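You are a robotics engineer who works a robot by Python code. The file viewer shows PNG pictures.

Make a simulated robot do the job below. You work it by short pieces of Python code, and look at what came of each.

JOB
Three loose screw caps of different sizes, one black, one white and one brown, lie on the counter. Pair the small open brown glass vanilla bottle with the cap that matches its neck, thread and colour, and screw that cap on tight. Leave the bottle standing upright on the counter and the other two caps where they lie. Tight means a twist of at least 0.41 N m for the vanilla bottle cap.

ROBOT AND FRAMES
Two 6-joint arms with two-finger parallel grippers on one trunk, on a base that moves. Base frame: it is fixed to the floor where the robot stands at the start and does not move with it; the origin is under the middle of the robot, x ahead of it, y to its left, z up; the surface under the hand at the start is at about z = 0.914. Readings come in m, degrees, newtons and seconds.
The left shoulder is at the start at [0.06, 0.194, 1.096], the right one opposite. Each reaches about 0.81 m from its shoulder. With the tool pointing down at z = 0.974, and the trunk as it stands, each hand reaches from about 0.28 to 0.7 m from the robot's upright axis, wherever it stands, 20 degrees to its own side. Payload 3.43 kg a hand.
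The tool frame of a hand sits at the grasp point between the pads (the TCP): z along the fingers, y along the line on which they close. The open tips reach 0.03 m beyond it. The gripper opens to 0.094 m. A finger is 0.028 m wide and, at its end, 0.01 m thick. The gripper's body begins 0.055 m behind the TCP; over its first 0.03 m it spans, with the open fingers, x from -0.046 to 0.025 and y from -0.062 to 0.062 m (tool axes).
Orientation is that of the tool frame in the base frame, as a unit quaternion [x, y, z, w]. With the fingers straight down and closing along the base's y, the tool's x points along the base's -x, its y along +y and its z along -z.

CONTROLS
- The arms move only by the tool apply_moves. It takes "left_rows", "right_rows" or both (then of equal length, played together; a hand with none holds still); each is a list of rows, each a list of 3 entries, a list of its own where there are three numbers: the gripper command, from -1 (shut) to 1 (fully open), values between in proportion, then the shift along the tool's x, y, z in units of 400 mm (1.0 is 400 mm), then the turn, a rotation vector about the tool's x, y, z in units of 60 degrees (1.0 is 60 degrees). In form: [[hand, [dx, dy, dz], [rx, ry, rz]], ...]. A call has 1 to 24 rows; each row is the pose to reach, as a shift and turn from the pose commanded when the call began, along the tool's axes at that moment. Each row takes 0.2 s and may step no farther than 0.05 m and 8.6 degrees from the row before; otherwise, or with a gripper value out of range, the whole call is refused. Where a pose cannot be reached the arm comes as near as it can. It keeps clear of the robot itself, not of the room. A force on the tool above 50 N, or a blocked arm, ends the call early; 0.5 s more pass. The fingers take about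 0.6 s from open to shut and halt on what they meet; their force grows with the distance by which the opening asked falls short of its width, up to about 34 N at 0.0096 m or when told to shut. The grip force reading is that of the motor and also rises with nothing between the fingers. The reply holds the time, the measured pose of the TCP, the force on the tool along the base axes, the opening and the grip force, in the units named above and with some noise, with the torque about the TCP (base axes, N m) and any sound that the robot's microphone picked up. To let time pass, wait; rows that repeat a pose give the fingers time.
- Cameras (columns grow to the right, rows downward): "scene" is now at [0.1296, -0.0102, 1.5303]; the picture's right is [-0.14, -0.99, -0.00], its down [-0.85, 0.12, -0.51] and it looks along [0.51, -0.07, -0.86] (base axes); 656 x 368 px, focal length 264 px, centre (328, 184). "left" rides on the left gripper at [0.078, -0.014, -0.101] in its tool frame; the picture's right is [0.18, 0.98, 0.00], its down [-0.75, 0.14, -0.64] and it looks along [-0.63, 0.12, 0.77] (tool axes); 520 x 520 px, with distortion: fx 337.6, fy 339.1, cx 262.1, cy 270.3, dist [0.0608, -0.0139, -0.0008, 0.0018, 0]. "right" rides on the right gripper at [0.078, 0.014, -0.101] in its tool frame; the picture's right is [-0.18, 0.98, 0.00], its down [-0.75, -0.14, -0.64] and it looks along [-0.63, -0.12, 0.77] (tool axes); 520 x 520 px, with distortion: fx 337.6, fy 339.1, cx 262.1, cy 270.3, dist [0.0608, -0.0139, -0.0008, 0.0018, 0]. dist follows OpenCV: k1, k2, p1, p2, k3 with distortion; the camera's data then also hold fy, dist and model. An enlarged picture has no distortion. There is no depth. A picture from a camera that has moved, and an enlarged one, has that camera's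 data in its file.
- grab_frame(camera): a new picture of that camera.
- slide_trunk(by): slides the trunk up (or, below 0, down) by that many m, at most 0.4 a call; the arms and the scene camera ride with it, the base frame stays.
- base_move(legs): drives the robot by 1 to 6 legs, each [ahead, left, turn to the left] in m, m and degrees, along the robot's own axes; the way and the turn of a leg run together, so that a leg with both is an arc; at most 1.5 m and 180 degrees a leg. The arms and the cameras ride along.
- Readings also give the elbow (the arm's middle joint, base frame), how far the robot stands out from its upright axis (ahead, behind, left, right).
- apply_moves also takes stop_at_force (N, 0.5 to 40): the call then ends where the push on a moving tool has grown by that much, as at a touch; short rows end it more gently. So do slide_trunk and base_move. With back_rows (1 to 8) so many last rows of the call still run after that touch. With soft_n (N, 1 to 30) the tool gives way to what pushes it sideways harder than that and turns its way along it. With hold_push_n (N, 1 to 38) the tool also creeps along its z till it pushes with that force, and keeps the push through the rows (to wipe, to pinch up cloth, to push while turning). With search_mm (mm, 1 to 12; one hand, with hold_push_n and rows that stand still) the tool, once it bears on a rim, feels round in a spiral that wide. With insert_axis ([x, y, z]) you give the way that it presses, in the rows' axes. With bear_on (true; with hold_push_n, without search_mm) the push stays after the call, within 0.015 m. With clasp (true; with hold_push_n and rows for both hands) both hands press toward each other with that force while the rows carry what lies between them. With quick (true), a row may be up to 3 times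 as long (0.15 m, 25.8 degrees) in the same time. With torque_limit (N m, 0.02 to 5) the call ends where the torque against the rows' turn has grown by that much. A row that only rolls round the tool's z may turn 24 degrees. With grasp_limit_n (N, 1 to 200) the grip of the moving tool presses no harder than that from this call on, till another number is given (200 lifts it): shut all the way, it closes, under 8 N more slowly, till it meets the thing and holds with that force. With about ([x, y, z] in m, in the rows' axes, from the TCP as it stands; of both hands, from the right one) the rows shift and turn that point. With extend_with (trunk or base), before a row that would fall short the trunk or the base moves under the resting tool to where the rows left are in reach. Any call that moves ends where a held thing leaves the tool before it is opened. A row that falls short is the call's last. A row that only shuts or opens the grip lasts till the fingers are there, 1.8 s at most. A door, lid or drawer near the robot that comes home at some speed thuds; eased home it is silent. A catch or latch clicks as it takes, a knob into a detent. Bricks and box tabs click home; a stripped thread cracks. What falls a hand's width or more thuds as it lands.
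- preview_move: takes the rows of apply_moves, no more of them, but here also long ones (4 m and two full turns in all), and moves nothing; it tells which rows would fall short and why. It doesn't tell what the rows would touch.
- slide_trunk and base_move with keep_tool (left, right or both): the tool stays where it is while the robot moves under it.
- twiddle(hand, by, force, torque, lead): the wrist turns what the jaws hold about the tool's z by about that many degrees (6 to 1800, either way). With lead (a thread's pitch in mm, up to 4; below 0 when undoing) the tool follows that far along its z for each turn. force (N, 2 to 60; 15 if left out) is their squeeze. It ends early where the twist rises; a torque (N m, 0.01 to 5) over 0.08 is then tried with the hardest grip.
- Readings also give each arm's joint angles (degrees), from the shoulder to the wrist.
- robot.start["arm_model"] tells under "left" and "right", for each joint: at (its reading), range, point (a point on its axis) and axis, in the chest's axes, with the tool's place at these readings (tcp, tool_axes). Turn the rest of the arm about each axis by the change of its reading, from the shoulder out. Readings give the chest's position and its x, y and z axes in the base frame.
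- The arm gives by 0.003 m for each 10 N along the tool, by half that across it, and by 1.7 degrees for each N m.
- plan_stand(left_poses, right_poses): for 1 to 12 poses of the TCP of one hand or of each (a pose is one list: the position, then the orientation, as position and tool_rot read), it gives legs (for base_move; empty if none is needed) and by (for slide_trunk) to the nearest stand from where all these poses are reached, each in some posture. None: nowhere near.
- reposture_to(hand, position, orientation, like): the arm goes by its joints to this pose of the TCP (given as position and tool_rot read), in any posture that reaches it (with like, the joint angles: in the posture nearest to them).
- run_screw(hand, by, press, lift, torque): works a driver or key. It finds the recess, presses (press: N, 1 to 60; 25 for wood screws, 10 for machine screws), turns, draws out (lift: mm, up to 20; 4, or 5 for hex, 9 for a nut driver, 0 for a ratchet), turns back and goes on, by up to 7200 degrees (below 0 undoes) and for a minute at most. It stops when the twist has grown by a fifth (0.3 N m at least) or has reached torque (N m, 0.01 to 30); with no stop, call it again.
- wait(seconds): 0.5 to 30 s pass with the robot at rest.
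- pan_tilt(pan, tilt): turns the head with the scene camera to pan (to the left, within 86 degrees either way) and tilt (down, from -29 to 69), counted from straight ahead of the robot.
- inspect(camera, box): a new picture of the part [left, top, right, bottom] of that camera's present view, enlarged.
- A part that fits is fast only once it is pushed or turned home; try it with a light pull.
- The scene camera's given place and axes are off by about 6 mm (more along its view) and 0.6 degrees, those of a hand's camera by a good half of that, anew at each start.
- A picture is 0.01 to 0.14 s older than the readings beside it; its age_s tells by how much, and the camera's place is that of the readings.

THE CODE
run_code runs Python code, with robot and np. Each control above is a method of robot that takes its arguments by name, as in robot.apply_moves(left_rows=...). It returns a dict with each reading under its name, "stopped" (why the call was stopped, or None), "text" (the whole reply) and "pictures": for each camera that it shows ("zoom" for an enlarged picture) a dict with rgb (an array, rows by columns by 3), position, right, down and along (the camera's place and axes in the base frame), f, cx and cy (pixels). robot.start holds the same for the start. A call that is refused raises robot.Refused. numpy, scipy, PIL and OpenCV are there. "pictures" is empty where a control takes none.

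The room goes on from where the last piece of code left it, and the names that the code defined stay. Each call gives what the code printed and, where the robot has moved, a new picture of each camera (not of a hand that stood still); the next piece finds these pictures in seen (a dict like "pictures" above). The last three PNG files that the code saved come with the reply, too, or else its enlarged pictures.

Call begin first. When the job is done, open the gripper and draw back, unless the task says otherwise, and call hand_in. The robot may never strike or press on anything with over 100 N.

Request:
begin()

```text
The code runs in /workdir/runs/start0.
time_s: 0.0
left_position: [0.3527, 0.2215, 1.1546]
left_tool_rot: [0.0, 1.0, 0.001, -0.001]
left_force: [0.6, 1.0, -0.4]
left_moment: [0.01, 0.03, -0.02]
left_grip_width: 0.0939
left_finger_force: 0.0
left_joint angles: [-12.5, -2.2, 0.0, 111.9, -20.2, 75.8, 18.5]
left_elbow: [0.0824, 0.3002, 1.4006]
right_position: [0.4784, -0.1242, 1.2222]
right_tool_rot: [0.0, 1.0, 0.001, 0.0]
right_force: [0.6, -0.8, -0.6]
right_moment: [-0.01, 0.0, 0.0]
right_grip_width: 0.0942
right_finger_force: 0.0
right_joint angles: [-23.1, 26.3, 0.0, 67.2, -18.4, 94.4, 23.0]
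right_elbow: [0.2183, -0.2244, 1.3726]
trunk travel left (down, up): [-0.525, 0.065]
robot x, y, heading: [-0.0035, 0.0018, 0.1]
stands out: [0.526, 0.303, 0.366, 0.356]
chest position: [0.0003, -0.0, 1.0951]
chest axes: [[1.0, 0.0, 0.0002], [0.0, 1.0, 0.0], [-0.0002, 0.0, 1.0]]
head pan, tilt: [-8.3, 59.1]
at 0 s; pictures: scene, right, left
```

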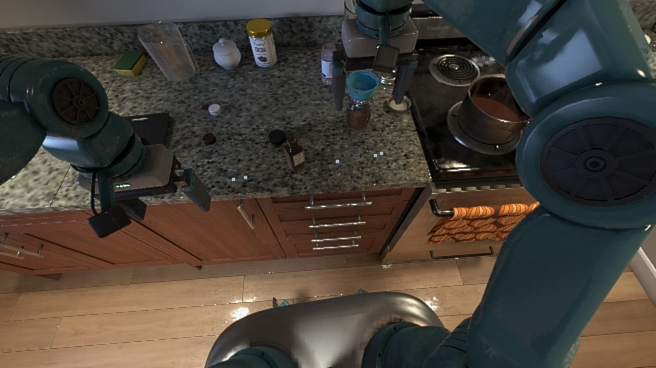

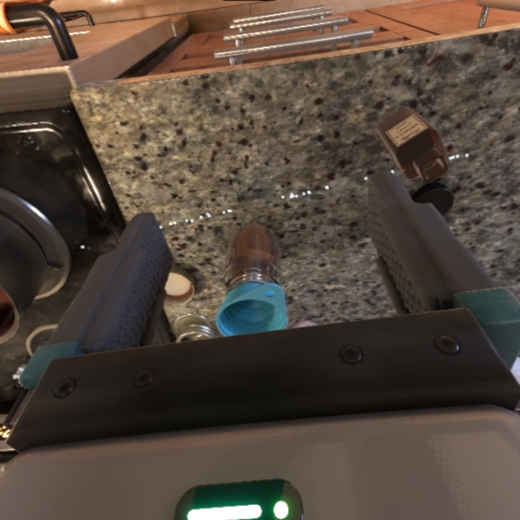

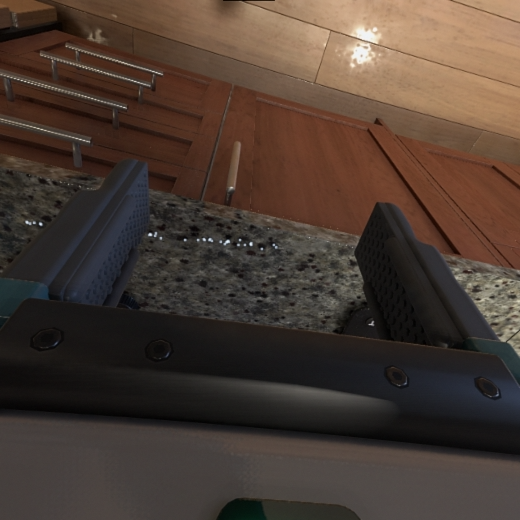

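```python
from PIL import Image
import cv2
print(robot.start.keys())
p=robot.start['pictures']['scene']
print({k:v for k,v in p.items() if k!='rgb'})
print(robot.start['arm_model'])
z1=robot.inspect(camera='scene',box=[180,90,330,190])
z2=robot.inspect(camera='scene',box=[250,110,330,180])
z3=robot.inspect(camera='right',box=[360,90,480,230])
print(z1['text'])
```

```text
dict_keys(['stopped', 'text', 'time_s', 'left_position', 'left_tool_rot', 'left_force', 'left_moment', 'left_grip_width', 'left_finger_force', 'left_joint angles', 'left_elbow', 'right_position', 'right_tool_rot', 'right_force', 'right_moment', 'right_grip_width', 'right_finger_force', 'right_joint angles', 'right_elbow', 'trunk travel left (down, up)', 'robot x, y, heading', 'stands out', 'chest position', 'chest axes', 'head pan, tilt', 'pictures', 'arm_model'])
{'position': array([ 0.1296, -0.0102,  1.5303]), 'right': array([-1.447e-01, -9.895e-01, -1.000e-04]), 'down': array([-0.849 ,  0.1242, -0.5136]), 'along': array([ 0.5082, -0.0743, -0.858 ]), 'f': 263.6, 'cx': 328.0, 'cy': 184.0, 'age_s': 0.03}
{'left': {'at': [-12.53, -2.22, 0.0, 111.85, -20.19, 75.76, 18.47], 'range': [[-129.0, 129.0], [-84.0, 118.0], [0.0, 0.0], [2.0, 147.0], [-164.0, 164.0], [-115.0, 115.0], [-172.0, 172.0]], 'point': [[0.0602, 0.1408, -0.1468], [0.0602, 0.1944, 0.0], [0.0566, 0.2279, 0.0894], [0.0824, 0.2994, 0.302], [0.1767, 0.2807, 0.3117], [0.3526, 0.2219, 0.2646], [0.3526, 0.2219, 0.1946]], 'axis': [[0.0002, 0.3429, 0.9394], [0.2168, 0.917, -0.3348], [0.0, 0.0, 0.0], [0.2168, 0.917, -0.3348], [-0.9194, 0.3072, 0.2459], [0.3168, 0.9485, -0.0002], [0.0, 0.0002, 1.0]], 'slides': [False, False, False, False, False, False, False], 'tcp': [0.3526, 0.2218, 0.0596], 'tool_axes': [[-1.0, 0.0, 0.0], [0.0, 1.0, -0.0002], [0.0,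 -0.0002, -1.0]]}, 'right': {'at': [-23.15, 26.33, 0.0, 67.21, -18.42, 94.39, 23.01], 'range': [[-129.0, 129.0], [-84.0, 118.0], [0.0, 0.0], [2.0, 147.0], [-164.0, 164.0], [-115.0, 115.0], [-172.0, 172.0]], 'point': [[0.0602, -0.1408, -0.1468], [0.0602, -0.1944, 0.0], [0.0992, -0.2081, 0.0862], [0.2191, -0.2232, 0.2769], [0.3037, -0.1993, 0.3169], [0.4793, -0.1247, 0.3315], [0.4793, -0.1247, 0.2615]], 'axis': [[-0.0002, 0.3429, -0.9394], [-0.393, 0.8638, 0.3154], [0.0, 0.0, 0.0], [-0.393, 0.8638, 0.3154], [0.9178, 0.3897, 0.0763], [-0.3909, 0.9204, 0.0003], [-0.0003, 0.0002, -1.0]], 'slides': [False, False, False, False, False, False, False], 'tcp': [0.4793, -0.1246, 0.1265], 'tool_axes': [[-1.0, 0.0, 0.0003], [0.0, 1.0, 0.0002], [-0.0003, 0.0002, -1.0]]}}
3.68 times; it has an f, cx and cy of its own
at 0 s; pictures: 002_zoom.png, 003_zoom.png, 004_zoom.png
```

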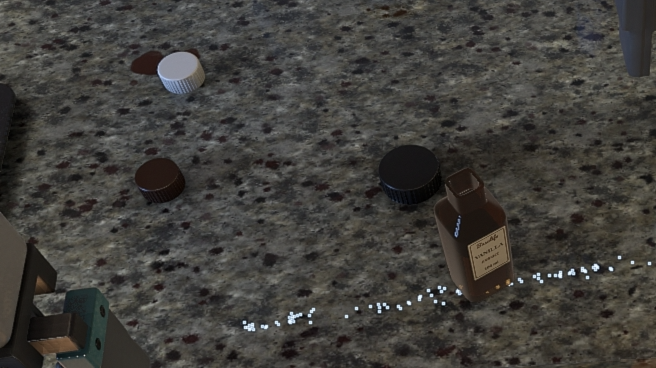

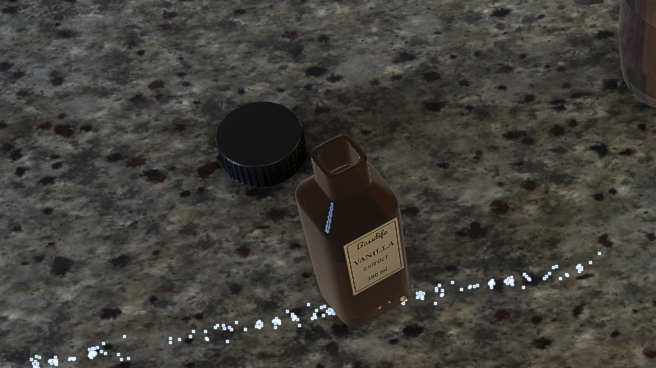

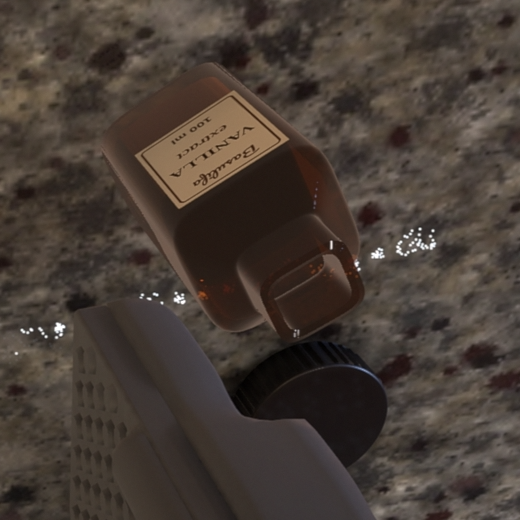

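```python
from scipy.spatial.transform import Rotation as R
def ray(p,u,v):
    if p.get('dist') is not None and np.any(np.array(p.get('dist'))!=0):
        K=np.array([[p['f'],0,p['cx']],[0,p.get('fy',p['f']),p['cy']],[0,0,1.]])
        x,y=cv2.undistortPoints(np.array([[[u,v]]],float),K,np.array(p['dist'],float))[0,0]
    else:
        x=(u-p['cx'])/p['f'];y=(v-p['cy'])/p.get('fy',p['f'])
    d=np.array(p['along'])+x*np.array(p['right'])+y*np.array(p['down'])
    return np.array(p['position']),d/np.linalg.norm(d)
def onz(p,u,v,z):
    o,d=ray(p,u,v);return o+d*(z-o[2])/d[2]
def tri(*rs):
    A=np.zeros((3,3));b=np.zeros(3)
    for o,d in rs:
        M=np.eye(3)-np.outer(d,d);A+=M;b+=M@o
    x=np.linalg.solve(A,b)
    return x,[float(np.linalg.norm(np.cross(x-o,d))) for o,d in rs]
def proj(p,X):
    X=np.atleast_2d(X)-np.array(p['position'])
    c=np.stack([X@np.array(p['right']),X@np.array(p['down']),X@np.array(p['along'])],1)
    K=np.array([[p['f'],0,p['cx']],[0,p.get('fy',p['f']),p['cy']],[0,0,1.]])
    d=np.array(p['dist'],float) if p.get('dist') is not None else np.zeros(5)
    return cv2.projectPoints(c,np.zeros(3),np.zeros(3),K,d)[0][:,0]
np.set_printoptions(precision=4,suppress=True)
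Z1,Z2,Z3=[z['pictures']['zoom'] for z in (z1,z2,z3)]
print({k:v for k,v in Z3.items() if k!='rgb'})
print({k:v for k,v in robot.start['pictures']['right'].items() if k!='rgb'})
print('neck',tri(ray(Z2,339,156),ray(Z3,312,290)))
print('label TL',tri(ray(Z2,344,245),ray(Z3,290,141)))
print('label BR',tri(ray(Z2,403,268),ray(Z3,135,154)))
print('black',tri(ray(Z2,260,132),ray(Z3,316,424)))
for n,(a,b) in dict(white=((158,67),(201,65)),brown=((135,177),(180,173)),black=((379,168),(439,165))).items():
    A=onz(Z1,*a,.927);B=onz(Z1,*b,.927);print(n,(A+B)/2,np.linalg.norm(A-B))
```

```text
{'position': array([ 0.4013, -0.1103,  1.3242]), 'right': array([ 0.1837,  0.983 , -0.    ]), 'down': array([ 0.7534, -0.1408,  0.6423]), 'along': array([ 0.6314, -0.118 , -0.7664]), 'f': 1285.5, 'cx': -326.5, 'cy': 668.7, 'age_s': 0.036}
{'position': array([ 0.4013, -0.1103,  1.3242]), 'right': array([ 0.1837,  0.983 , -0.    ]), 'down': array([ 0.7534, -0.1408,  0.6423]), 'along': array([ 0.6314, -0.118 , -0.7664]), 'f': 337.6, 'cx': 262.1, 'cy': 270.3, 'fy': 339.1, 'dist': array([ 0.0608, -0.0139, -0.0008,  0.0018,  0.    ]), 'model': 'radial', 'age_s': 0.036}
neck (array([0.5516, 0.0134, 1.0416]), [0.0024735546158938804, 0.0024735546158939073])
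label TL (array([0.5288, 0.0175, 1.0068]), [0.001361081627929885, 0.0013610816279297415])
label BR (array([ 0.5394, -0.0083,  0.9692]), [0.0011707603082413923, 0.0011707603082414715])
black (array([0.6444, 0.0577, 0.9585]), [0.0043845990354218645, 0.00438459903542192])
white [0.8226 0.2578 0.927 ] 0.03721147630025858
brown [0.6981 0.2662 0.927 ] 0.03573148730130842
black [0.6777 0.0642 0.927 ] 0.04868778486392372
at 0 s; pictures: none, as the robot has not moved
```

```python
S=robot.start['pictures']['scene']
for uv in [(200,203),(330,192),(425,184),(60,210)]:
    print(uv,onz(S,*uv,.914),onz(S,*uv,.93))
a=robot.inspect(camera='scene',box=[90,10,270,130])
b=robot.inspect(camera='scene',box=[280,30,460,160])
c=robot.inspect(camera='scene',box=[190,95,240,150])
```

```text
(200, 203) [0.4858 0.2757 0.914 ] [0.4766 0.2683 0.93  ]
(330, 192) [ 0.4692 -0.0653  0.914 ] [ 0.4604 -0.0638  0.93  ]
(425, 184) [ 0.4564 -0.3251  0.914 ] [ 0.4479 -0.3169  0.93  ]
(60, 210) [0.5173 0.6301 0.914 ] [0.5072 0.6135 0.93  ]
at 0 s; pictures: 005_zoom.png, 006_zoom.png, 007_zoom.png
```

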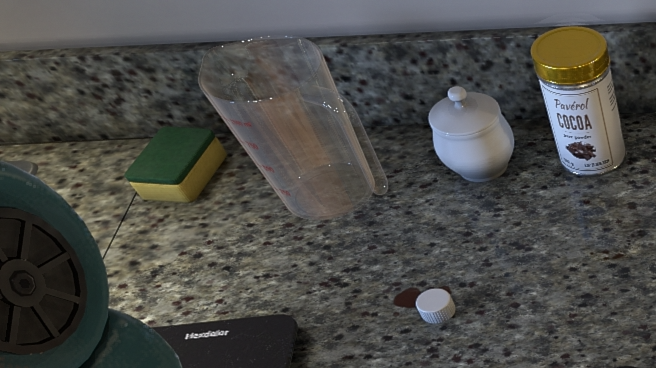

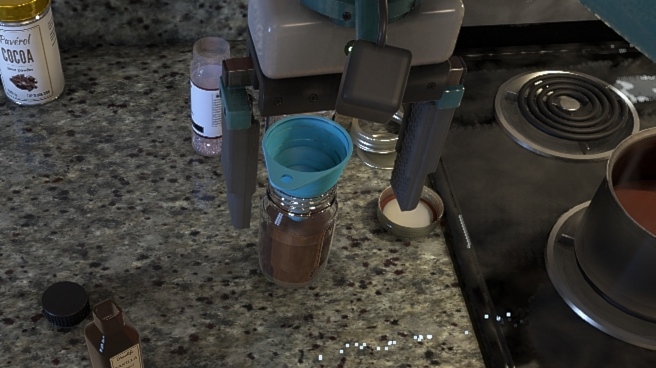

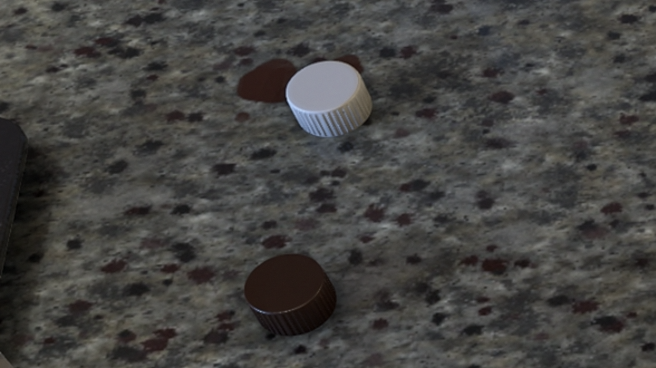

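```python
last=robot.start
def pose(h,r=None):
    r=r or last
    return np.array(r[h+'_position'],float),R.from_quat(r[h+'_tool_rot'])
def Rdown(yaw=0):
    return R.from_euler('z',yaw,degrees=True)*R.from_quat([0,1,0,0])
def Rside(yaw,pitch):
    # tool z heading yaw, pitched down; tool x (camera) up
    y=np.radians(yaw);p=np.radians(pitch)
    z=np.array([np.cos(y)*np.cos(p),np.sin(y)*np.cos(p),-np.sin(p)])
    x=np.array([np.cos(y)*np.sin(p),np.sin(y)*np.sin(p),np.cos(p)])
    return R.from_matrix(np.stack([x,np.cross(z,x),z],1))
def P(p,r): return list(map(float,p))+list(map(float,r.as_quat()))
for pitch in (0,15,30):
    try:
        r=robot.plan_stand(left_poses=[P([.68,.26,.94],Rdown()),P([.55,.013,1.05],Rdown()),P([.55,.013,1.12],Rdown())],right_poses=[P([.55,.013,.975],Rside(22,pitch)),P([.55-.08,.013-.03,.975],Rside(22,pitch))])
        print(pitch,r['text'])
    except robot.Refused as e: print(e)
```

```text
0 legs: [[0.075, 0.15, 0.0], [0.0, 0.0, -30.0]]
by: 0.0
15 legs: [[0.075, 0.075, 0.0], [0.0, 0.0, -30.0]]
by: 0.0
30 legs: [[0.075, 0.0, 0.0], [0.0, 0.0, -15.0]]
by: 0.0
at 0 s; pictures: scene
```

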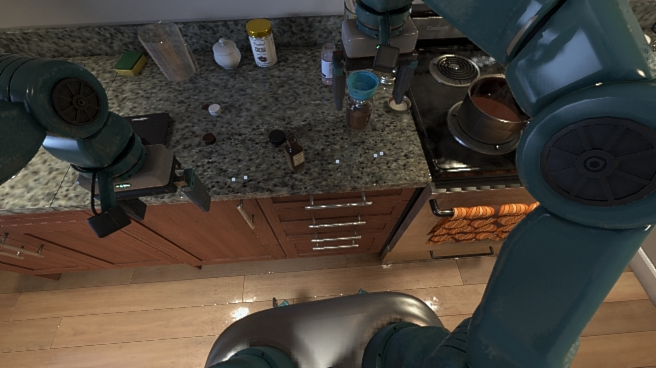

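```python
from scipy.optimize import least_squares
AM=robot.start['arm_model']
def fk(h,q,full=False):
    m=AM[h];Rr=np.eye(3);t=np.zeros(3);pts=[]
    for i in range(7):
        p=np.array(m['point'][i]);pts.append(Rr@p+t)
        a=np.array(m['axis'][i])
        if np.linalg.norm(a)<.5: continue
        Ri=R.from_rotvec(a/np.linalg.norm(a)*np.radians(q[i]-m['at'][i])).as_matrix()
        t=t+Rr@(p-Ri@p);Rr=Rr@Ri
    pos=Rr@np.array(m['tcp'])+t;Rt=Rr@np.array(m['tool_axes']).T
    return (pos,Rt,pts) if full else (pos,Rt)
IDX=[0,1,3,4,5,6]
def ik(h,pos,rot,base=(0,0,0),cz=1.0951,n=25,seed=None):
    Rb=R.from_euler('z',base[2],degrees=True);o=np.array([base[0],base[1],cz])
    pc=Rb.inv().apply(np.array(pos)-o);Rc=(Rb.inv()*rot).as_matrix()
    rg=np.array(AM[h]['range'])[IDX];sols=[];rs=np.random.RandomState(0)
    def f(x):
        q=np.zeros(7);q[IDX]=x;p,Rt=fk(h,q)
        return np.r_[p-pc,0.2*R.from_matrix(Rt@Rc.T).as_rotvec()]
    for k in range(n):
        x0=rs.uniform(rg[:,0],rg[:,1]) if (seed is None or k) else np.clip(np.array(seed)[IDX],rg[:,0]+.1,rg[:,1]-.1)
        s=least_squares(f,x0,bounds=(rg[:,0],rg[:,1]),max_nfev=60)
        if s.cost<1e-7 and not any(np.abs(s.x-y[IDX]).max()<2 for y in sols):
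            q=np.zeros(7);q[IDX]=s.x;sols.append(q)
    return [(q,Rb.apply(np.array(fk(h,q,True)[2]))+o) for q in sols]
for base in [(0,0,0),(0.06,0.05,0),(0.05,0.1,-10)]:
  for pitch in (0,15,30):
    for q,pts in ik('right',[.55,.013,.975],Rside(22,pitch),base,n=10):
        print(base,pitch,q.round(0),'elbow',pts[3].round(2),'wrist',pts[5].round(2))
  for p in ([.68,.26,.935],[.55,.013,1.05],[.55,.013,1.13]):
    for q,pts in ik('left',p,Rdown(),base,n=6):
        print(base,'L',p,q.round(0),'elbow',pts[3].round(2))
```

```text
(0, 0, 0) 0 [-15.  61.   0. 123.  -6. -87. 161.] elbow [ 0.34 -0.16  1.24] wrist [ 0.36 -0.06  0.98]
(0, 0, 0) 15 [-18.  52.   0. 125.   3. -65. 160.] elbow [ 0.32 -0.17  1.28] wrist [ 0.37 -0.06  1.03]
(0, 0, 0) 30 [-21.  45.   0. 122.  15. -41. 153.] elbow [ 0.29 -0.18  1.31] wrist [ 0.39 -0.05  1.08]
(0, 0, 0) L [0.55, 0.013, 1.05] [-25.  51.   0.  64. -19.  75.  31.] elbow [0.3  0.15 1.3 ]
(0, 0, 0) L [0.55, 0.013, 1.13] [-27.  50.   0.  49. -18.  90.  29.] elbow [0.3  0.14 1.3 ]
(0.06, 0.05, 0) 0 [ -8.  58.   0. 139. -13. -99. 158.] elbow [ 0.41 -0.15  1.24] wrist [ 0.36 -0.06  0.98]
(0.06, 0.05, 0) 15 [-13.  47.   0. 141.  -3. -76. 160.] elbow [ 0.37 -0.16  1.29] wrist [ 0.37 -0.06  1.03]
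(0.06, 0.05, 0) 30 [-17.  38.   0. 138.   8. -51. 156.] elbow [ 0.33 -0.16  1.33] wrist [ 0.39 -0.05  1.08]
(0.06, 0.05, 0) L [0.68, 0.26, 0.935] [ -0.  59.   0.  57. -22.  66.   9.] elbow [0.41 0.29 1.22]
(0.06, 0.05, 0) L [0.55, 0.013, 1.05] [-32.  46.   0.  77. -18.  69.  41.] elbow [0.33 0.18 1.33]
(0.06, 0.05, 0) L [0.55, 0.013, 1.13] [-35.  44.   0.  65. -16.  83.  39.] elbow [0.32 0.18 1.34]
(0.05, 0.1, -10) 0 [ -8.  58.   0. 132. -22. -88. 159.] elbow [ 0.35 -0.16  1.24] wrist [ 0.36 -0.06  0.98]
(0.05, 0.1, -10) 0 [ -8.  58.   0. 132. 158.  88. -21.] elbow [ 0.35 -0.16  1.24] wrist [ 0.36 -0.06  0.98]
(0.05, 0.1, -10) 15 [-13.  48.   0. 134. -13. -67. 161.] elbow [ 0.32 -0.16  1.29] wrist [ 0.37 -0.06  1.03]
(0.05, 0.1, -10) 30 [-17.  40.   0. 131.  -3. -42. 159.] elbow [ 0.29 -0.15  1.33] wrist [ 0.39 -0.05  1.08]
(0.05, 0.1, -10) L [0.68, 0.26, 0.935] [  6.  51.   0.  67. -23.  61.  15.] elbow [0.42 0.32 1.25]
(0.05, 0.1, -10) L [0.68, 0.26, 0.935] [   6.   51.    0.   67.  157.  -61. -165.] elbow [0.42 0.32 1.25]
(0.05, 0.1, -10) L [0.55, 0.013, 1.05] [-28.  45.   0.  77. -19.  69.  46.] elbow [0.35 0.2  1.33]
(0.05, 0.1, -10) L [0.55, 0.013, 1.05] [ -28.   44.    0.   77.  161.  -69. -134.] elbow [0.35 0.2  1.33]
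(0.05, 0.1, -10) L [0.55, 0.013, 1.13] [-31.  42.   0.  65. -17.  83.  44.] elbow [0.34 0.2  1.34]
(0.05, 0.1, -10) L [0.55, 0.013, 1.13] [ -31.   42.    0.   65.  163.  -83. -136.] elbow [0.34 0.2  1.34]
at 0 s; pictures: none, as the robot has not moved
```

```python
def upd(r,show=True):
    global last
    last=r
    if show:
        print('stopped:',r['stopped'],'t',r.get('time_s'))
        for h in ('left','right'):
            if h+'_position' in r: print(h,r[h+'_position'],r[h+'_tool_rot'],'F',r[h+'_force'],'M',r[h+'_moment'],'w',r[h+'_grip_width'],'g',r[h+'_finger_force'],'q',r[h+'_joint angles'])
        for l in r['text'].split('\n'):
            if not l.startswith(('left_','right_','time_s','chest','head','stands','trunk','at ')): print('  |',l)
    return r
GR={'left':1.0,'right':1.0}
def mkrows(p0,r0,p1,r1,g,step=0.03,ang=7.5,nmin=1):
    d=r0.inv().apply(np.array(p1)-p0);rv=np.degrees((r0.inv()*r1).as_rotvec())
    n=int(max(nmin,np.ceil(np.linalg.norm(d)/step),np.ceil(np.linalg.norm(rv)/ang)))
    return [[g,list(map(float,d*k/n/.4)),list(map(float,rv*k/n/60))] for k in range(1,n+1)]
def goto(h,p1,r1=None,g=None,step=0.03,ang=7.5,preview=True,show=True,**kw):
    if g is not None: GR[h]=g
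    p0,r0=pose(h); r1=r0 if r1 is None else r1
    rows=mkrows(p0,r0,p1,r1,GR[h],step,ang)
    if len(rows)>24:
        f=20/len(rows)
        goto(h,p0+(np.array(p1)-p0)*f,r0*R.from_rotvec((r0.inv()*r1).as_rotvec()*f),None,step,ang,preview,False,**kw)
        if last['stopped']: return upd(last)
        return goto(h,p1,r1,None,step,ang,preview,show,**kw)
    if preview:
        t=robot.preview_move(**{h+'_rows':rows})['text']
        if show: print('preview:',t)
    return upd(robot.apply_moves(**{h+'_rows':rows},**kw),show)
upd(robot.base_move(legs=[[0.06,0.05,0]]))
p0,r0=pose('left')
print(robot.preview_move(left_rows=mkrows(p0,r0,[.64,.25,1.07],R.from_euler('y',-12,degrees=True)*Rdown(),1))['text'])
```

```text
stopped: None t 2.1
left [0.411, 0.2711, 1.1562] [0.0, 1.0, 0.001, 0.0] F [-0.2, 0.0, 0.3] M [-0.03, -0.02, 0.02] w 0.0939 g 0.0 q [-12.6, -2.2, 0.0, 111.9, -20.2, 75.7, 18.6]
right [0.5372, -0.0759, 1.2233] [0.0, 1.0, 0.001, 0.001] F [-0.5, 0.9, -0.5] M [0.02, -0.01, -0.01] w 0.0942 g 0.1 q [-23.1, 26.2, 0.0, 67.3, -18.4, 94.3, 23.0]
  | robot x, y, heading: [0.0607, 0.0491, 0.1]
every row is in reach
at 2 s; pictures: scene, right, left
```

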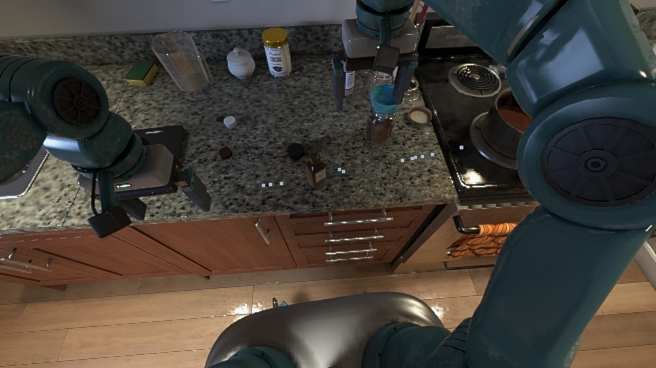

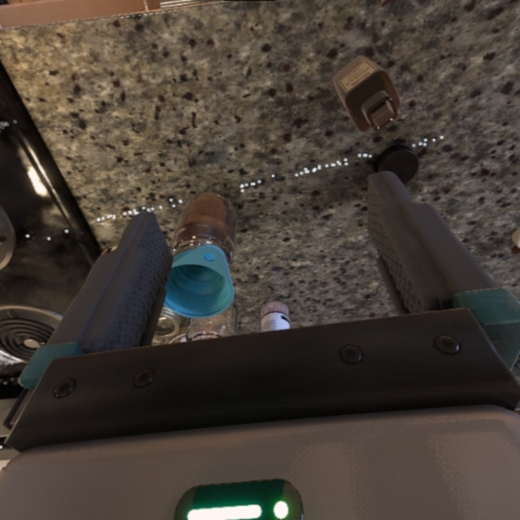

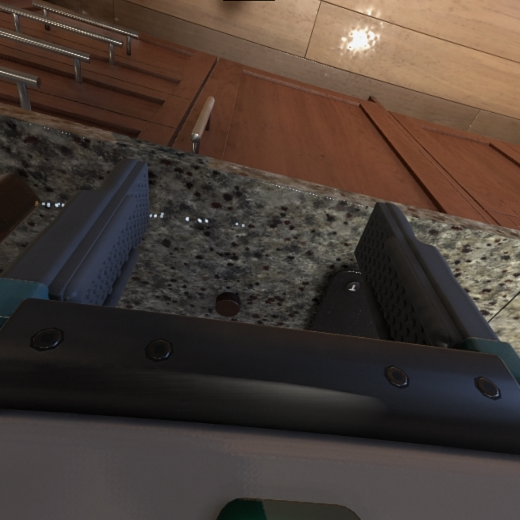

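```python
Z4=robot.inspect(camera='right',box=[320,45,430,185])['pictures']['zoom']
LA=seen['left']
goto('left',[.64,.25,1.08],R.from_euler('y',-12,degrees=True)*Rdown())
```

```text
preview: every row is in reach
stopped: None t 4.3
left [0.6403, 0.2503, 1.0803] [-0.001, 0.995, -0.001, 0.103] F [0.2, 0.5, 0.4] M [-0.02, 0.0, -0.02] w 0.0939 g 0.1 q [-7.0, 34.0, 0.0, 77.4, -24.0, 60.9, 15.2]
right [0.5389, -0.0754, 1.2235] [0.0, 1.0, 0.001, 0.0] F [0.0, 0.4, -0.1] M [0.02, -0.02, 0.03] w 0.0942 g 0.1 q [-23.1, 26.3, 0.0, 67.3, -18.4, 94.3, 23.0]
  | left joints allow a turn about the tool's z of: [180.0, -150.0]
  | robot x, y, heading: [0.0605, 0.049, 0.1]
at 4 s; pictures: scene, left, 015_zoom.png
```

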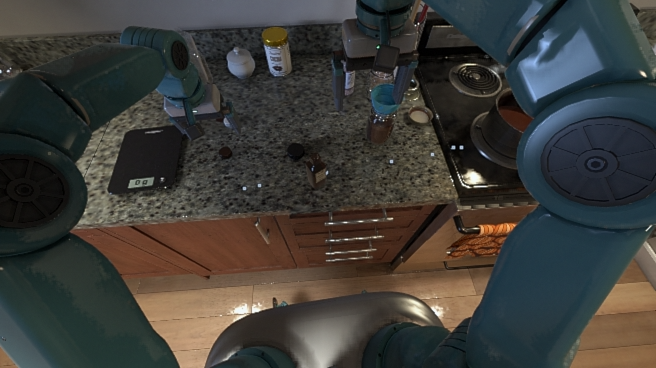

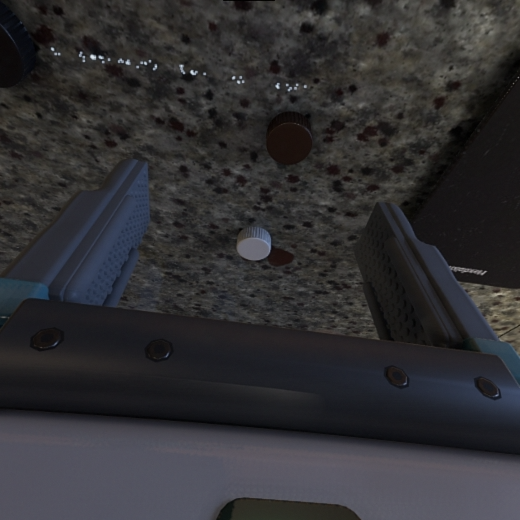

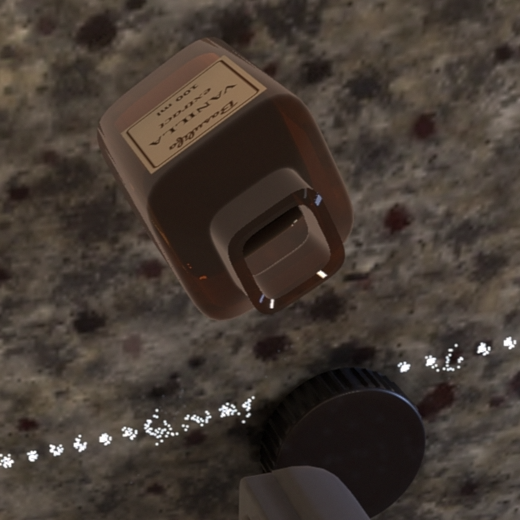

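```python
LB=seen['left']
ZB=robot.inspect(camera='left',box=[245,95,335,185])['pictures']['zoom']
ZW=robot.inspect(camera='left',box=[210,200,300,290])['pictures']['zoom']
ZS=robot.inspect(camera='scene',box=[210,110,340,195])['pictures']['zoom']
def save(p,name,gam=0.6,s=1):
    im=(255*(p['rgb']/255.)**gam).astype(np.uint8)
    if s!=1: im=cv2.resize(im,None,fx=s,fy=s,interpolation=cv2.INTER_CUBIC)
    Image.fromarray(im).save(name)
save(ZB,'zb.png');save(ZW,'zw.png');save(ZS,'zs.png')
```

```text
at 4 s; pictures: zb.png, zw.png, zs.png
```

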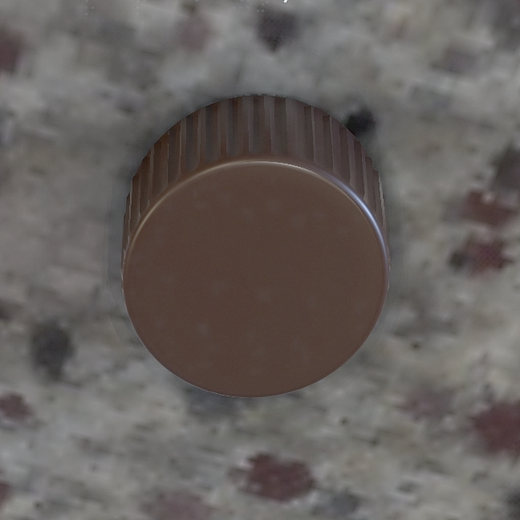

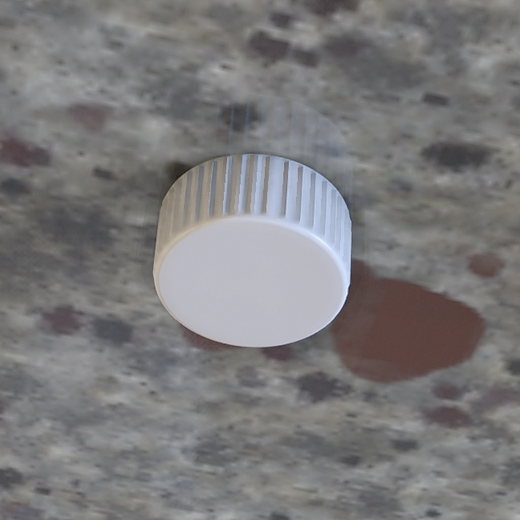

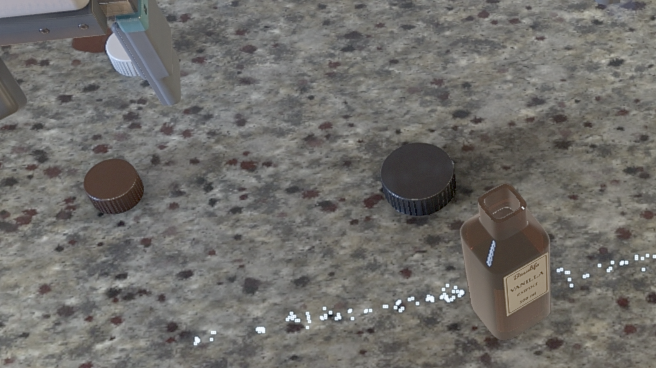

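```python
def circ(p,pts,z):
    X=np.array([onz(p,u,v,z)[:2] for u,v in pts])
    A=np.c_[2*X,np.ones(len(X))];s=np.linalg.lstsq(A,(X**2).sum(1),rcond=None)[0]
    r=np.sqrt(s[2]+s[0]**2+s[1]**2);return s[:2],2*r,np.abs(np.linalg.norm(X-s[:2],axis=1)-r).max()
print('brown tri',tri(ray(ZB,256,277),ray(ZS,111,179)),tri(ray(ZB,256,277),ray(Z1,157.5,175)))
print('white tri',tri(ray(ZW,251,281),ray(Z1,179.5,66)))
for z in (.925,.93,.935,.94):
    print(z,'brown',circ(ZB,[(123,277),(389,275),(255,158),(255,397)],z),'white',circ(ZW,[(154,277),(350,280),(251,214),(251,347)],z),'black',circ(ZS,[(381,170),(455,168),(418,142),(418,198)],z))
print('neck',tri(ray(Z4,287,250),ray(Z3,312,290),ray(Z2,339,156),ray(ZS,502,203)))
print('neck R only',tri(ray(Z4,287,250),ray(Z3,312,290)))
print('black',tri(ray(Z4,347,457),ray(Z3,316,424),ray(Z2,260,132),ray(ZS,418,169)))
for z in (1.03,1.04):
    c=[onz(Z4,*uv,z) for uv in [(267,210),(333,222),(311,288),(243,278)]]
    print(z,np.array(c),np.linalg.norm(c[0]-c[2]),np.linalg.norm(c[1]-c[3]))
    c=[onz(Z4,*uv,z) for uv in [(230,242),(313,189),(343,262),(267,312)]]
    print(z,np.array(c),np.linalg.norm(c[0]-c[2]),np.linalg.norm(c[1]-c[3]))
```

```text
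brown tri (array([0.6736, 0.2632, 0.9476]), [0.008113760599499467, 0.008113760599499443]) (array([0.6763, 0.264 , 0.9428]), [0.008033835492476724, 0.008033835492476936])
white tri (array([0.8402, 0.2673, 0.9017]), [0.007552848165892169, 0.007552848165892371])
0.925 brown (array([0.6814, 0.2725]), np.float64(0.03482300873960673), np.float64(0.00010337484390153528)) white (array([0.8039, 0.2648]), np.float64(0.03571734746264161), np.float64(7.407000703277614e-05)) black (array([0.6778, 0.063 ]), np.float64(0.04862617182025608), np.float64(0.0005080782667776576))
0.93 brown (array([0.6785, 0.2717]), np.float64(0.034088655961470156), np.float64(0.00010119485984748378)) white (array([0.7984, 0.2642]), np.float64(0.034964134736703074), np.float64(7.250800774069241e-05)) black (array([0.6737, 0.0628]), np.float64(0.04822450180686825), np.float64(0.0005038813539496451))
0.935 brown (array([0.6756, 0.271 ]), np.float64(0.033354303183334474), np.float64(9.901487579734927e-05)) white (array([0.7929, 0.2636]), np.float64(0.0342109220108186), np.float64(7.094600842109944e-05)) black (array([0.6697, 0.0626]), np.float64(0.047822831793486585), np.float64(0.0004996844411247862))
0.94 brown (array([0.6726, 0.2702]), np.float64(0.03261995040517081), np.float64(9.683489173063428e-05)) white (array([0.7873, 0.2629]), np.float64(0.03345770928488898), np.float64(6.938400912903306e-05)) black (array([0.6657, 0.0624]), np.float64(0.047421161780125724), np.float64(0.0004954875283097251))
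neck (array([0.5537, 0.0155, 1.0406]), [0.002741387150906916, 0.004360424964172837, 0.0013234904841625747, 0.0016155491463573516])
neck R only (array([0.5653, 0.0259, 1.0099]), [0.0010596748226278233, 0.0010596748226278613])
black (array([0.6455, 0.0594, 0.9591]), [0.0017674970144005197, 0.006307026072063144, 0.0026245518470012154, 0.00459416102895386])
1.03 [[0.549  0.0168 1.03  ]
 [0.554  0.0306 1.03  ]
 [0.5669 0.0267 1.03  ]
 [0.562  0.0121 1.03  ]] 0.020429649862670488 0.02022273637106686
1.03 [[0.554  0.0092 1.03  ]
 [0.5466 0.0261 1.03  ]
 [0.5626 0.0332 1.03  ]
 [0.5703 0.0174 1.03  ]] 0.025472087235152506 0.02528780739583355
1.04 [[0.546  0.0142 1.04  ]
 [0.5508 0.0276 1.04  ]
 [0.5633 0.0238 1.04  ]
 [0.5586 0.0096 1.04  ]] 0.01973547215751695 0.019535589365593985
1.04 [[0.5508 0.0069 1.04  ]
 [0.5437 0.0232 1.04  ]
 [0.5591 0.0301 1.04  ]
 [0.5666 0.0148 1.04  ]] 0.024606572888052528 0.02442855468105838
at 4 s; pictures: none, as the robot has not moved
```

```python
VL=[];VR=[]
def snap(h):
    r=robot.wait(seconds=0.5);upd(r,False)
    p=robot.grab_frame(camera=h)['pictures'][h]
    (VL if h=='left' else VR).append((p,*pose(h)))
    return p
snap('left');snap('right')
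goto('right',[.44,-.24,1.22],Rdown(0));snap('right')
for p,yaw in [([.66,.26,1.03],0),([.64,.22,1.07],-50),([.63,.27,1.07],50),([.62,.26,1.06],110)]:
    goto('left',p,Rdown(yaw),show=False);print(last['stopped'],pose('left')[0],last['left_joint angles']);snap('left')
Image.fromarray(np.vstack([np.hstack([VL[1][0]['rgb'],VL[2][0]['rgb']]),np.hstack([VL[3][0]['rgb'],VL[4][0]['rgb']])])).save('v.png')
```

```text
preview: every row is in reach
stopped: None t 7.2
left [0.6395, 0.2494, 1.0779] [0.0, 0.995, -0.002, 0.103] F [-0.7, 0.1, 1.0] M [0.04, 0.02, 0.04] w 0.0939 g 0.0 q [-7.0, 33.9, 0.0, 77.6, -24.0, 60.6, 15.3]
right [0.4398, -0.2373, 1.221] [-0.001, 1.0, 0.001, 0.0] F [-0.2, 0.1, 0.8] M [-0.01, 0.01, 0.01] w 0.0942 g 0.0 q [-4.5, 0.5, 0.0, 91.9, -19.9, 89.1, 5.0]
  | right joints allow a turn about the tool's z of: [160.0, -170.0]
  | robot x, y, heading: [0.0605, 0.049, 0.1]
None [0.6618 0.2593 1.033 ] [-3.6, 49.0, 0.0, 57.4, -20.9, 75.6, 9.1]
None [0.6409 0.2209 1.0693] [-9.1, 44.0, 0.0, 62.4, -20.4, 77.5, -36.0]
None [0.6287 0.2715 1.0705] [-4.0, 39.9, 0.0, 66.3, -20.4, 76.4, 59.3]
None [0.6201 0.2599 1.0598] [-4.9, 38.8, 0.0, 71.2, -20.6, 73.0, 121.9]
at 18 s; pictures: scene, right, left, v.png
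```

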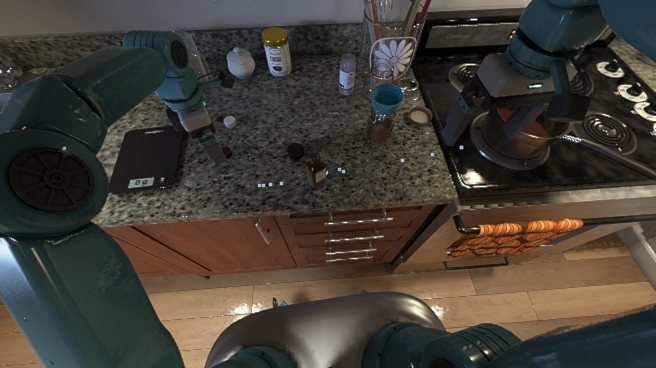

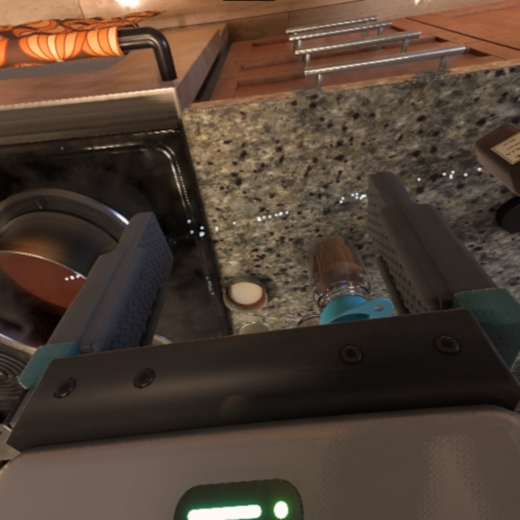

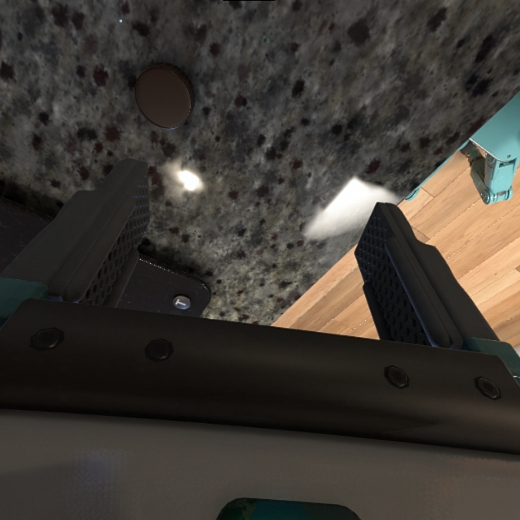

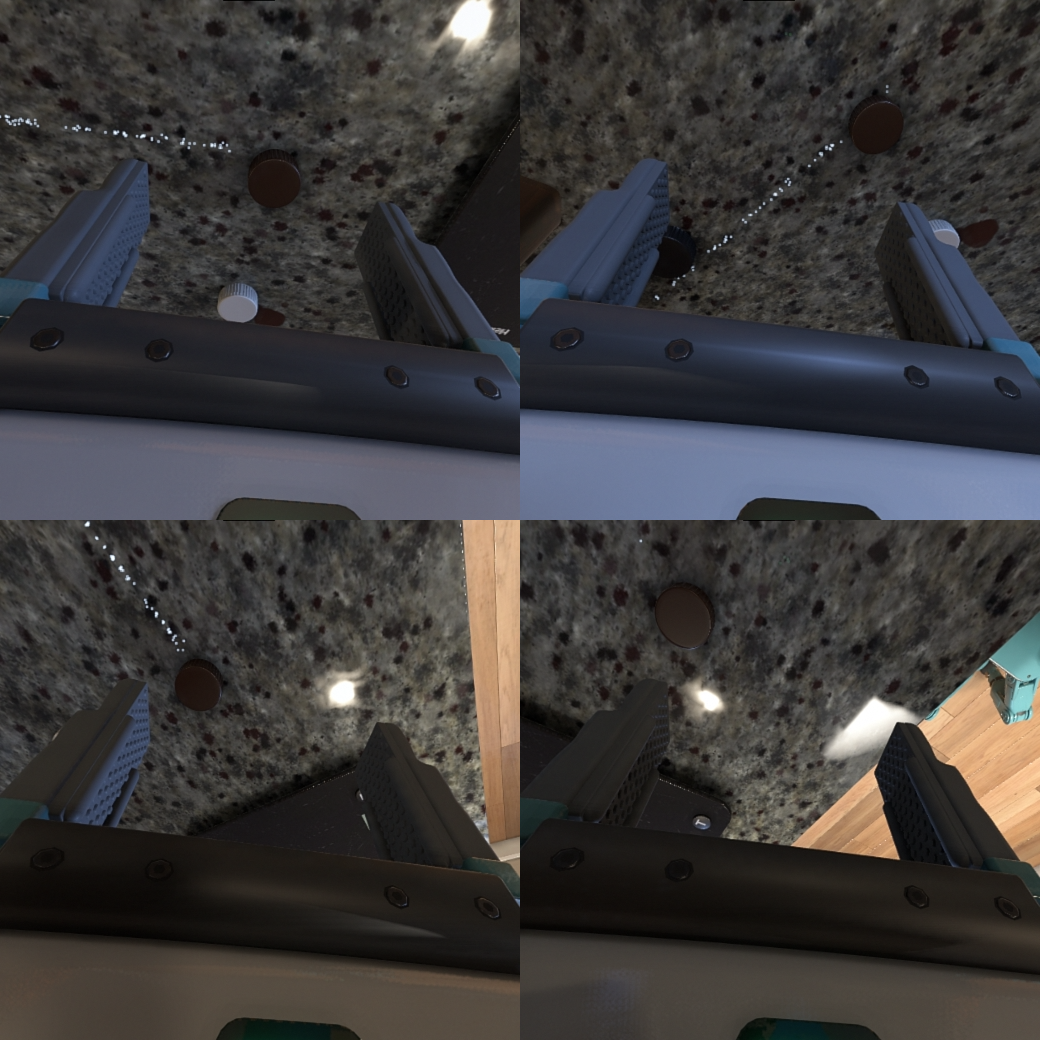

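```python
for p,yaw in [([.60,.20,1.13],20),([.56,.05,1.12],0),([.55,.07,1.12],-60),([.53,.03,1.12],-110)]:
    goto('left',p,Rdown(yaw),show=False);print(last['stopped'],pose('left')[0],last['left_joint angles']);snap('left')
    if len(VL)>6:
        uv=proj(VL[-1][0],[.556,.018,1.025])[0];print(uv)
        b=[int(np.clip(uv[0]-70,0,380)),int(np.clip(uv[1]-70,0,380))];b+= [b[0]+140,b[1]+140]
        globals()['ZN%d'%(len(VL)-7)]=robot.inspect(camera='left',box=b)['pictures']['zoom']
for i in range(3): save(globals()['ZN%d'%i],'zn%d.png'%i)
```

```text
None [0.5998 0.1984 1.1302] [-14.7, 35.3, 0.0, 68.1, -19.8, 82.1, 38.3]
None [0.5599 0.0501 1.1185] [-30.8, 41.3, 0.0, 70.0, -17.7, 79.9, 35.8]
[207.1602 142.5155]
None [0.549  0.0712 1.1207] [-29.3, 37.0, 0.0, 75.7, -17.7, 77.7, -25.5]
[220.5085 221.544 ]
None [0.5311 0.0277 1.1201] [-34.4, 39.4, 0.0, 74.7, -16.8, 78.3, -70.8]
[305.15  167.335]
at 29 s; pictures: scene, left, zn0.png, zn1.png, zn2.png
```

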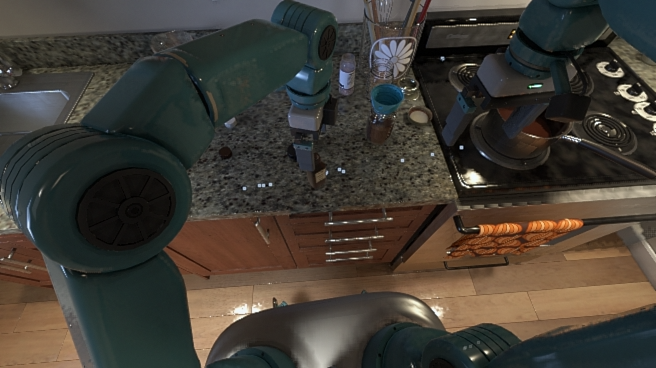

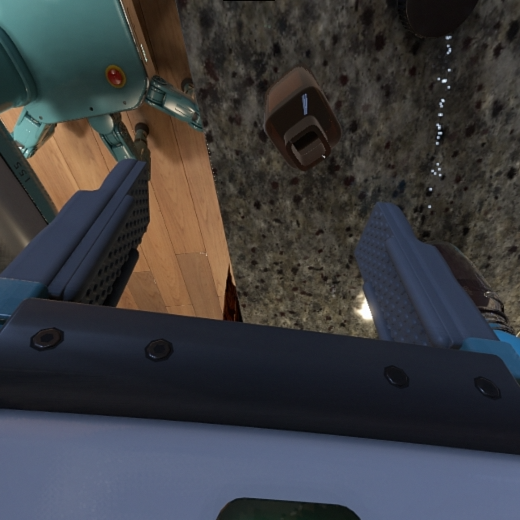

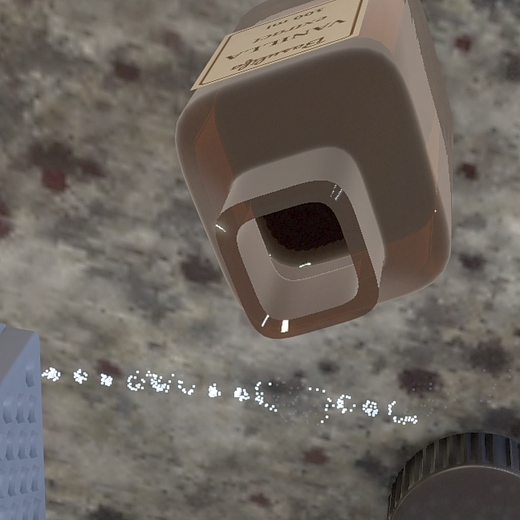

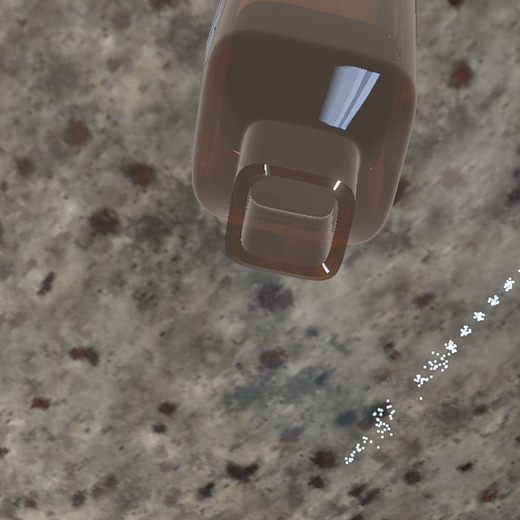

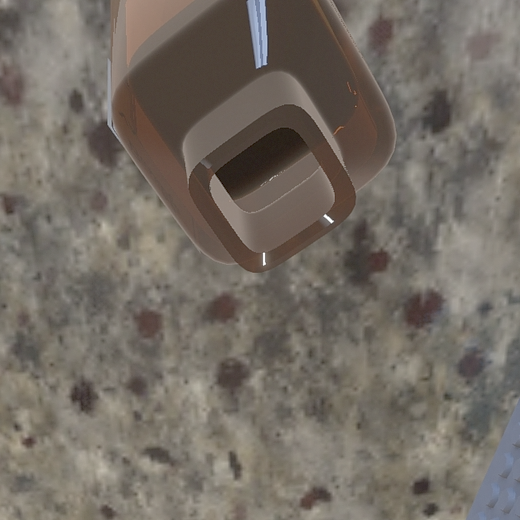

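```python
def handmask(h):
    m=np.zeros((520,520),np.uint8)
    if h=='left': poly=[(0,6),(520,6),(520,335),(440,235),(385,192),(345,235),(360,330),(135,300),(160,150),(120,150),(0,255)]
    else: poly=[(0,6),(520,6),(520,290),(400,160),(360,170),(385,305),(175,330),(175,230),(150,200),(0,350)]
    cv2.fillPoly(m,[np.array(poly,np.int32)],255);return m
def feats(p,h):
    xs=np.arange(.475,.95,.0007);ys=np.arange(-.28,.40,.0007)
    X,Y=np.meshgrid(xs,ys);W=np.c_[X.ravel(),Y.ravel(),np.full(X.size,.914)]
    d=W-p['position'];c=np.stack([d@p['right'],d@p['down'],d@p['along']],1)
    x=c[:,0]/np.maximum(c[:,2],1e-3);y=c[:,1]/np.maximum(c[:,2],1e-3);r2=x*x+y*y;k=p['dist']
    f=1+k[0]*r2+k[1]*r2*r2
    u=p['f']*(x*f+2*k[2]*x*y+k[3]*(r2+2*x*x))+p['cx'];v=p['fy']*(y*f+k[2]*(r2+2*y*y)+2*k[3]*x*y)+p['cy']
    u[r2>1.5]=-10
    u=u.reshape(X.shape).astype(np.float32);v=v.reshape(X.shape).astype(np.float32)
    g=cv2.cvtColor(p['rgb'],cv2.COLOR_RGB2GRAY)
    im=cv2.remap(g,u,v,cv2.INTER_CUBIC);m=cv2.remap(handmask(h),u,v,cv2.INTER_NEAREST)
    im=cv2.createCLAHE(3,(8,8)).apply(im)
    kp,de=cv2.SIFT_create(contrastThreshold=.02).detectAndCompute(im,cv2.erode(m,np.ones((9,9))))
    pt=np.array([k_.pt for k_ in kp],np.float32)
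    uv=np.c_[cv2.remap(u,pt[:,:1],pt[:,1:],cv2.INTER_LINEAR),cv2.remap(v,pt[:,:1],pt[:,1:],cv2.INTER_LINEAR)]
    return pt*.0007,uv,de
def matches(V,h):
    F=[feats(v[0],h) for v in V];M=[]
    for i in range(len(V)):
        for j in range(i+1,len(V)):
            mm=[a for a,b in cv2.BFMatcher().knnMatch(F[i][2],F[j][2],k=2) if a.distance<.75*b.distance and np.linalg.norm(F[i][0][a.queryIdx]-F[j][0][a.trainIdx])<.03]
            if len(mm)<15: continue
            a=np.array([m.queryIdx for m in mm]);b=np.array([m.trainIdx for m in mm])
            H,inl=cv2.findHomography(F[i][0][a]*1000,F[j][0][b]*1000,cv2.RANSAC,.8);inl=inl[:,0]>0
            if inl.sum()>=15: M.append((i,j,F[i][1][a[inl]][:120],F[j][1][b[inl]][:120])) if inl.sum()<=120 else M.append((i,j,F[i][1][a[inl]][::inl.sum()//120+1],F[j][1][b[inl]][::inl.sum()//120+1]))
    return M
def norm(p,uv):
    K=np.array([[p['f'],0,p['cx']],[0,p['fy'],p['cy']],[0,0,1.]])
    x=cv2.undistortPoints(uv[:,None].astype(float),K,p['dist'])[:,0];return np.c_[x,np.ones(len(x))]
def calib(V,h):
    M=matches(V,h);print([(i,j,len(a)) for i,j,a,b in M])
    N=[(i,j,norm(V[i][0],a),norm(V[j][0],b)) for i,j,a,b in M]
    def cams(x):
        C=[]
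        for k,v in enumerate(V):
            p=v[0];A=np.stack([p['right'],p['down'],p['along']],1);e=x[7+6*k:13+6*k]
            C.append((p['position']+A@x[:3]+e[:3],R.from_rotvec(e[3:]).as_matrix()@A@R.from_rotvec(x[3:6]).as_matrix()))
        return C
    def f(x):
        C=cams(x);res=[]
        for i,j,a,b in N:
            o=[]
            for k,n in ((i,a),(j,b)):
                d=n@C[k][1].T;o.append(C[k][0]+d*((x[6]-C[k][0][2])/d[:,2])[:,None])
            res.append(((o[0]-o[1])[:,:2]/.0005).ravel())
        e=x[7:].reshape(-1,6)
        return np.concatenate(res+[x[:3]/.004,x[3:6]/.007,[(x[6]-.914)/.005],(e[:,:3]/.0007).ravel(),(e[:,3:]/.0015).ravel()])
    x0=np.zeros(7+6*len(V));x0[6]=.914
    s=least_squares(f,x0,x_scale=.001)
    sd=np.sqrt(np.diag(np.linalg.inv(s.jac.T@s.jac)))
    print('rms',np.sqrt(np.mean(s.fun**2)),'t',s.x[:3],'rot',np.degrees(s.x[3:6]),'z',s.x[6],'sd',sd[:7]);print(s.x[7:].reshape(-1,6))
    return s.x,cams(s.x)
CAL={}
CAL['left'],CL=calib(VL,'left')
def fix(p,h='left'):
    x=CAL[h];A=np.stack([p['right'],p['down'],p['along']],1);B=A@R.from_rotvec(x[3:6]).as_matrix()
    q=dict(p);q.update(position=p['position']+A@x[:3],right=B[:,0],down=B[:,1],along=B[:,2]);return q
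def withcam(p,c):
    q=dict(p);q.update(position=c[0],right=c[1][:,0],down=c[1][:,1],along=c[1][:,2]);return q
nk=[(297,257),(290,221),(272,187)]
print('neck',tri(*[ray(fix(z),*uv) for z,uv in zip((ZN0,ZN1,ZN2),nk)]))
print('neck',tri(*[ray(withcam(z,c),*uv) for z,uv,c in zip((ZN0,ZN1,ZN2),nk,CL[6:])]))
print('cap',tri(*[ray(withcam(VL[k][0],CL[k]),*uv) for k,uv in [(0,(289.5,143)),(1,(274,183.5)),(2,(356.5,126.5)),(3,(198,168)),(4,(162,96))]]))
```

```text
[(0, 1, 115), (0, 2, 117), (0, 3, 112), (0, 4, 110), (0, 5, 120), (0, 6, 118), (0, 7, 94), (1, 2, 113), (1, 3, 114), (1, 4, 117), (1, 5, 119), (1, 6, 91), (1, 7, 82), (2, 3, 117), (2, 4, 113), (2, 5, 116), (2, 6, 120), (2, 7, 112), (2, 8, 55), (3, 4, 107), (3, 5, 120), (3, 6, 105), (3, 7, 109), (4, 5, 119), (4, 6, 107), (5, 6, 113), (5, 7, 113), (5, 8, 72), (6, 7, 117), (6, 8, 114), (7, 8, 111)]
rms 0.32929019369005746 t [0.0017 0.0021 0.003 ] rot [ 0.0193 -0.0291  0.0951] z 0.9143316157339361 sd [0.0003 0.0016 0.0019 0.0006 0.0018 0.0019 0.0025]
[[ 0.     -0.0006  0.0001  0.0011  0.0002  0.0012]
 [ 0.0006 -0.0002 -0.0004  0.     -0.0003  0.0013]
 [ 0.     -0.0005 -0.0002  0.0001  0.0007 -0.0004]
 [-0.001   0.0002  0.0006  0.0005  0.0004 -0.0006]
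 [-0.0006 -0.0004  0.0005  0.0018 -0.0007 -0.0017]
 [ 0.0006 -0.0001  0.0006  0.0009  0.0007  0.0007]
 [ 0.0004  0.0001 -0.0006 -0.0008  0.0004 -0.001 ]
 [-0.      0.0006 -0.0001  0.0006 -0.001   0.0002]
 [-0.0001  0.001  -0.0006  0.0009  0.0014  0.0006]]
neck (array([0.5594, 0.0252, 1.0213]), [0.0008322922672882321, 4.790267686036803e-05, 0.0008549478063405812])
neck (array([0.5597, 0.0254, 1.0201]), [0.00033406266189568837, 0.0002769950758344606, 7.862866018456032e-05])
cap (array([0.683 , 0.2726, 0.9256]), [0.0012667997921539285, 0.00010734695638214545, 0.001051464594076285, 0.0005479553487546473, 0.0006278493022406176])
at 29 s; pictures: none, as the robot has not moved
```

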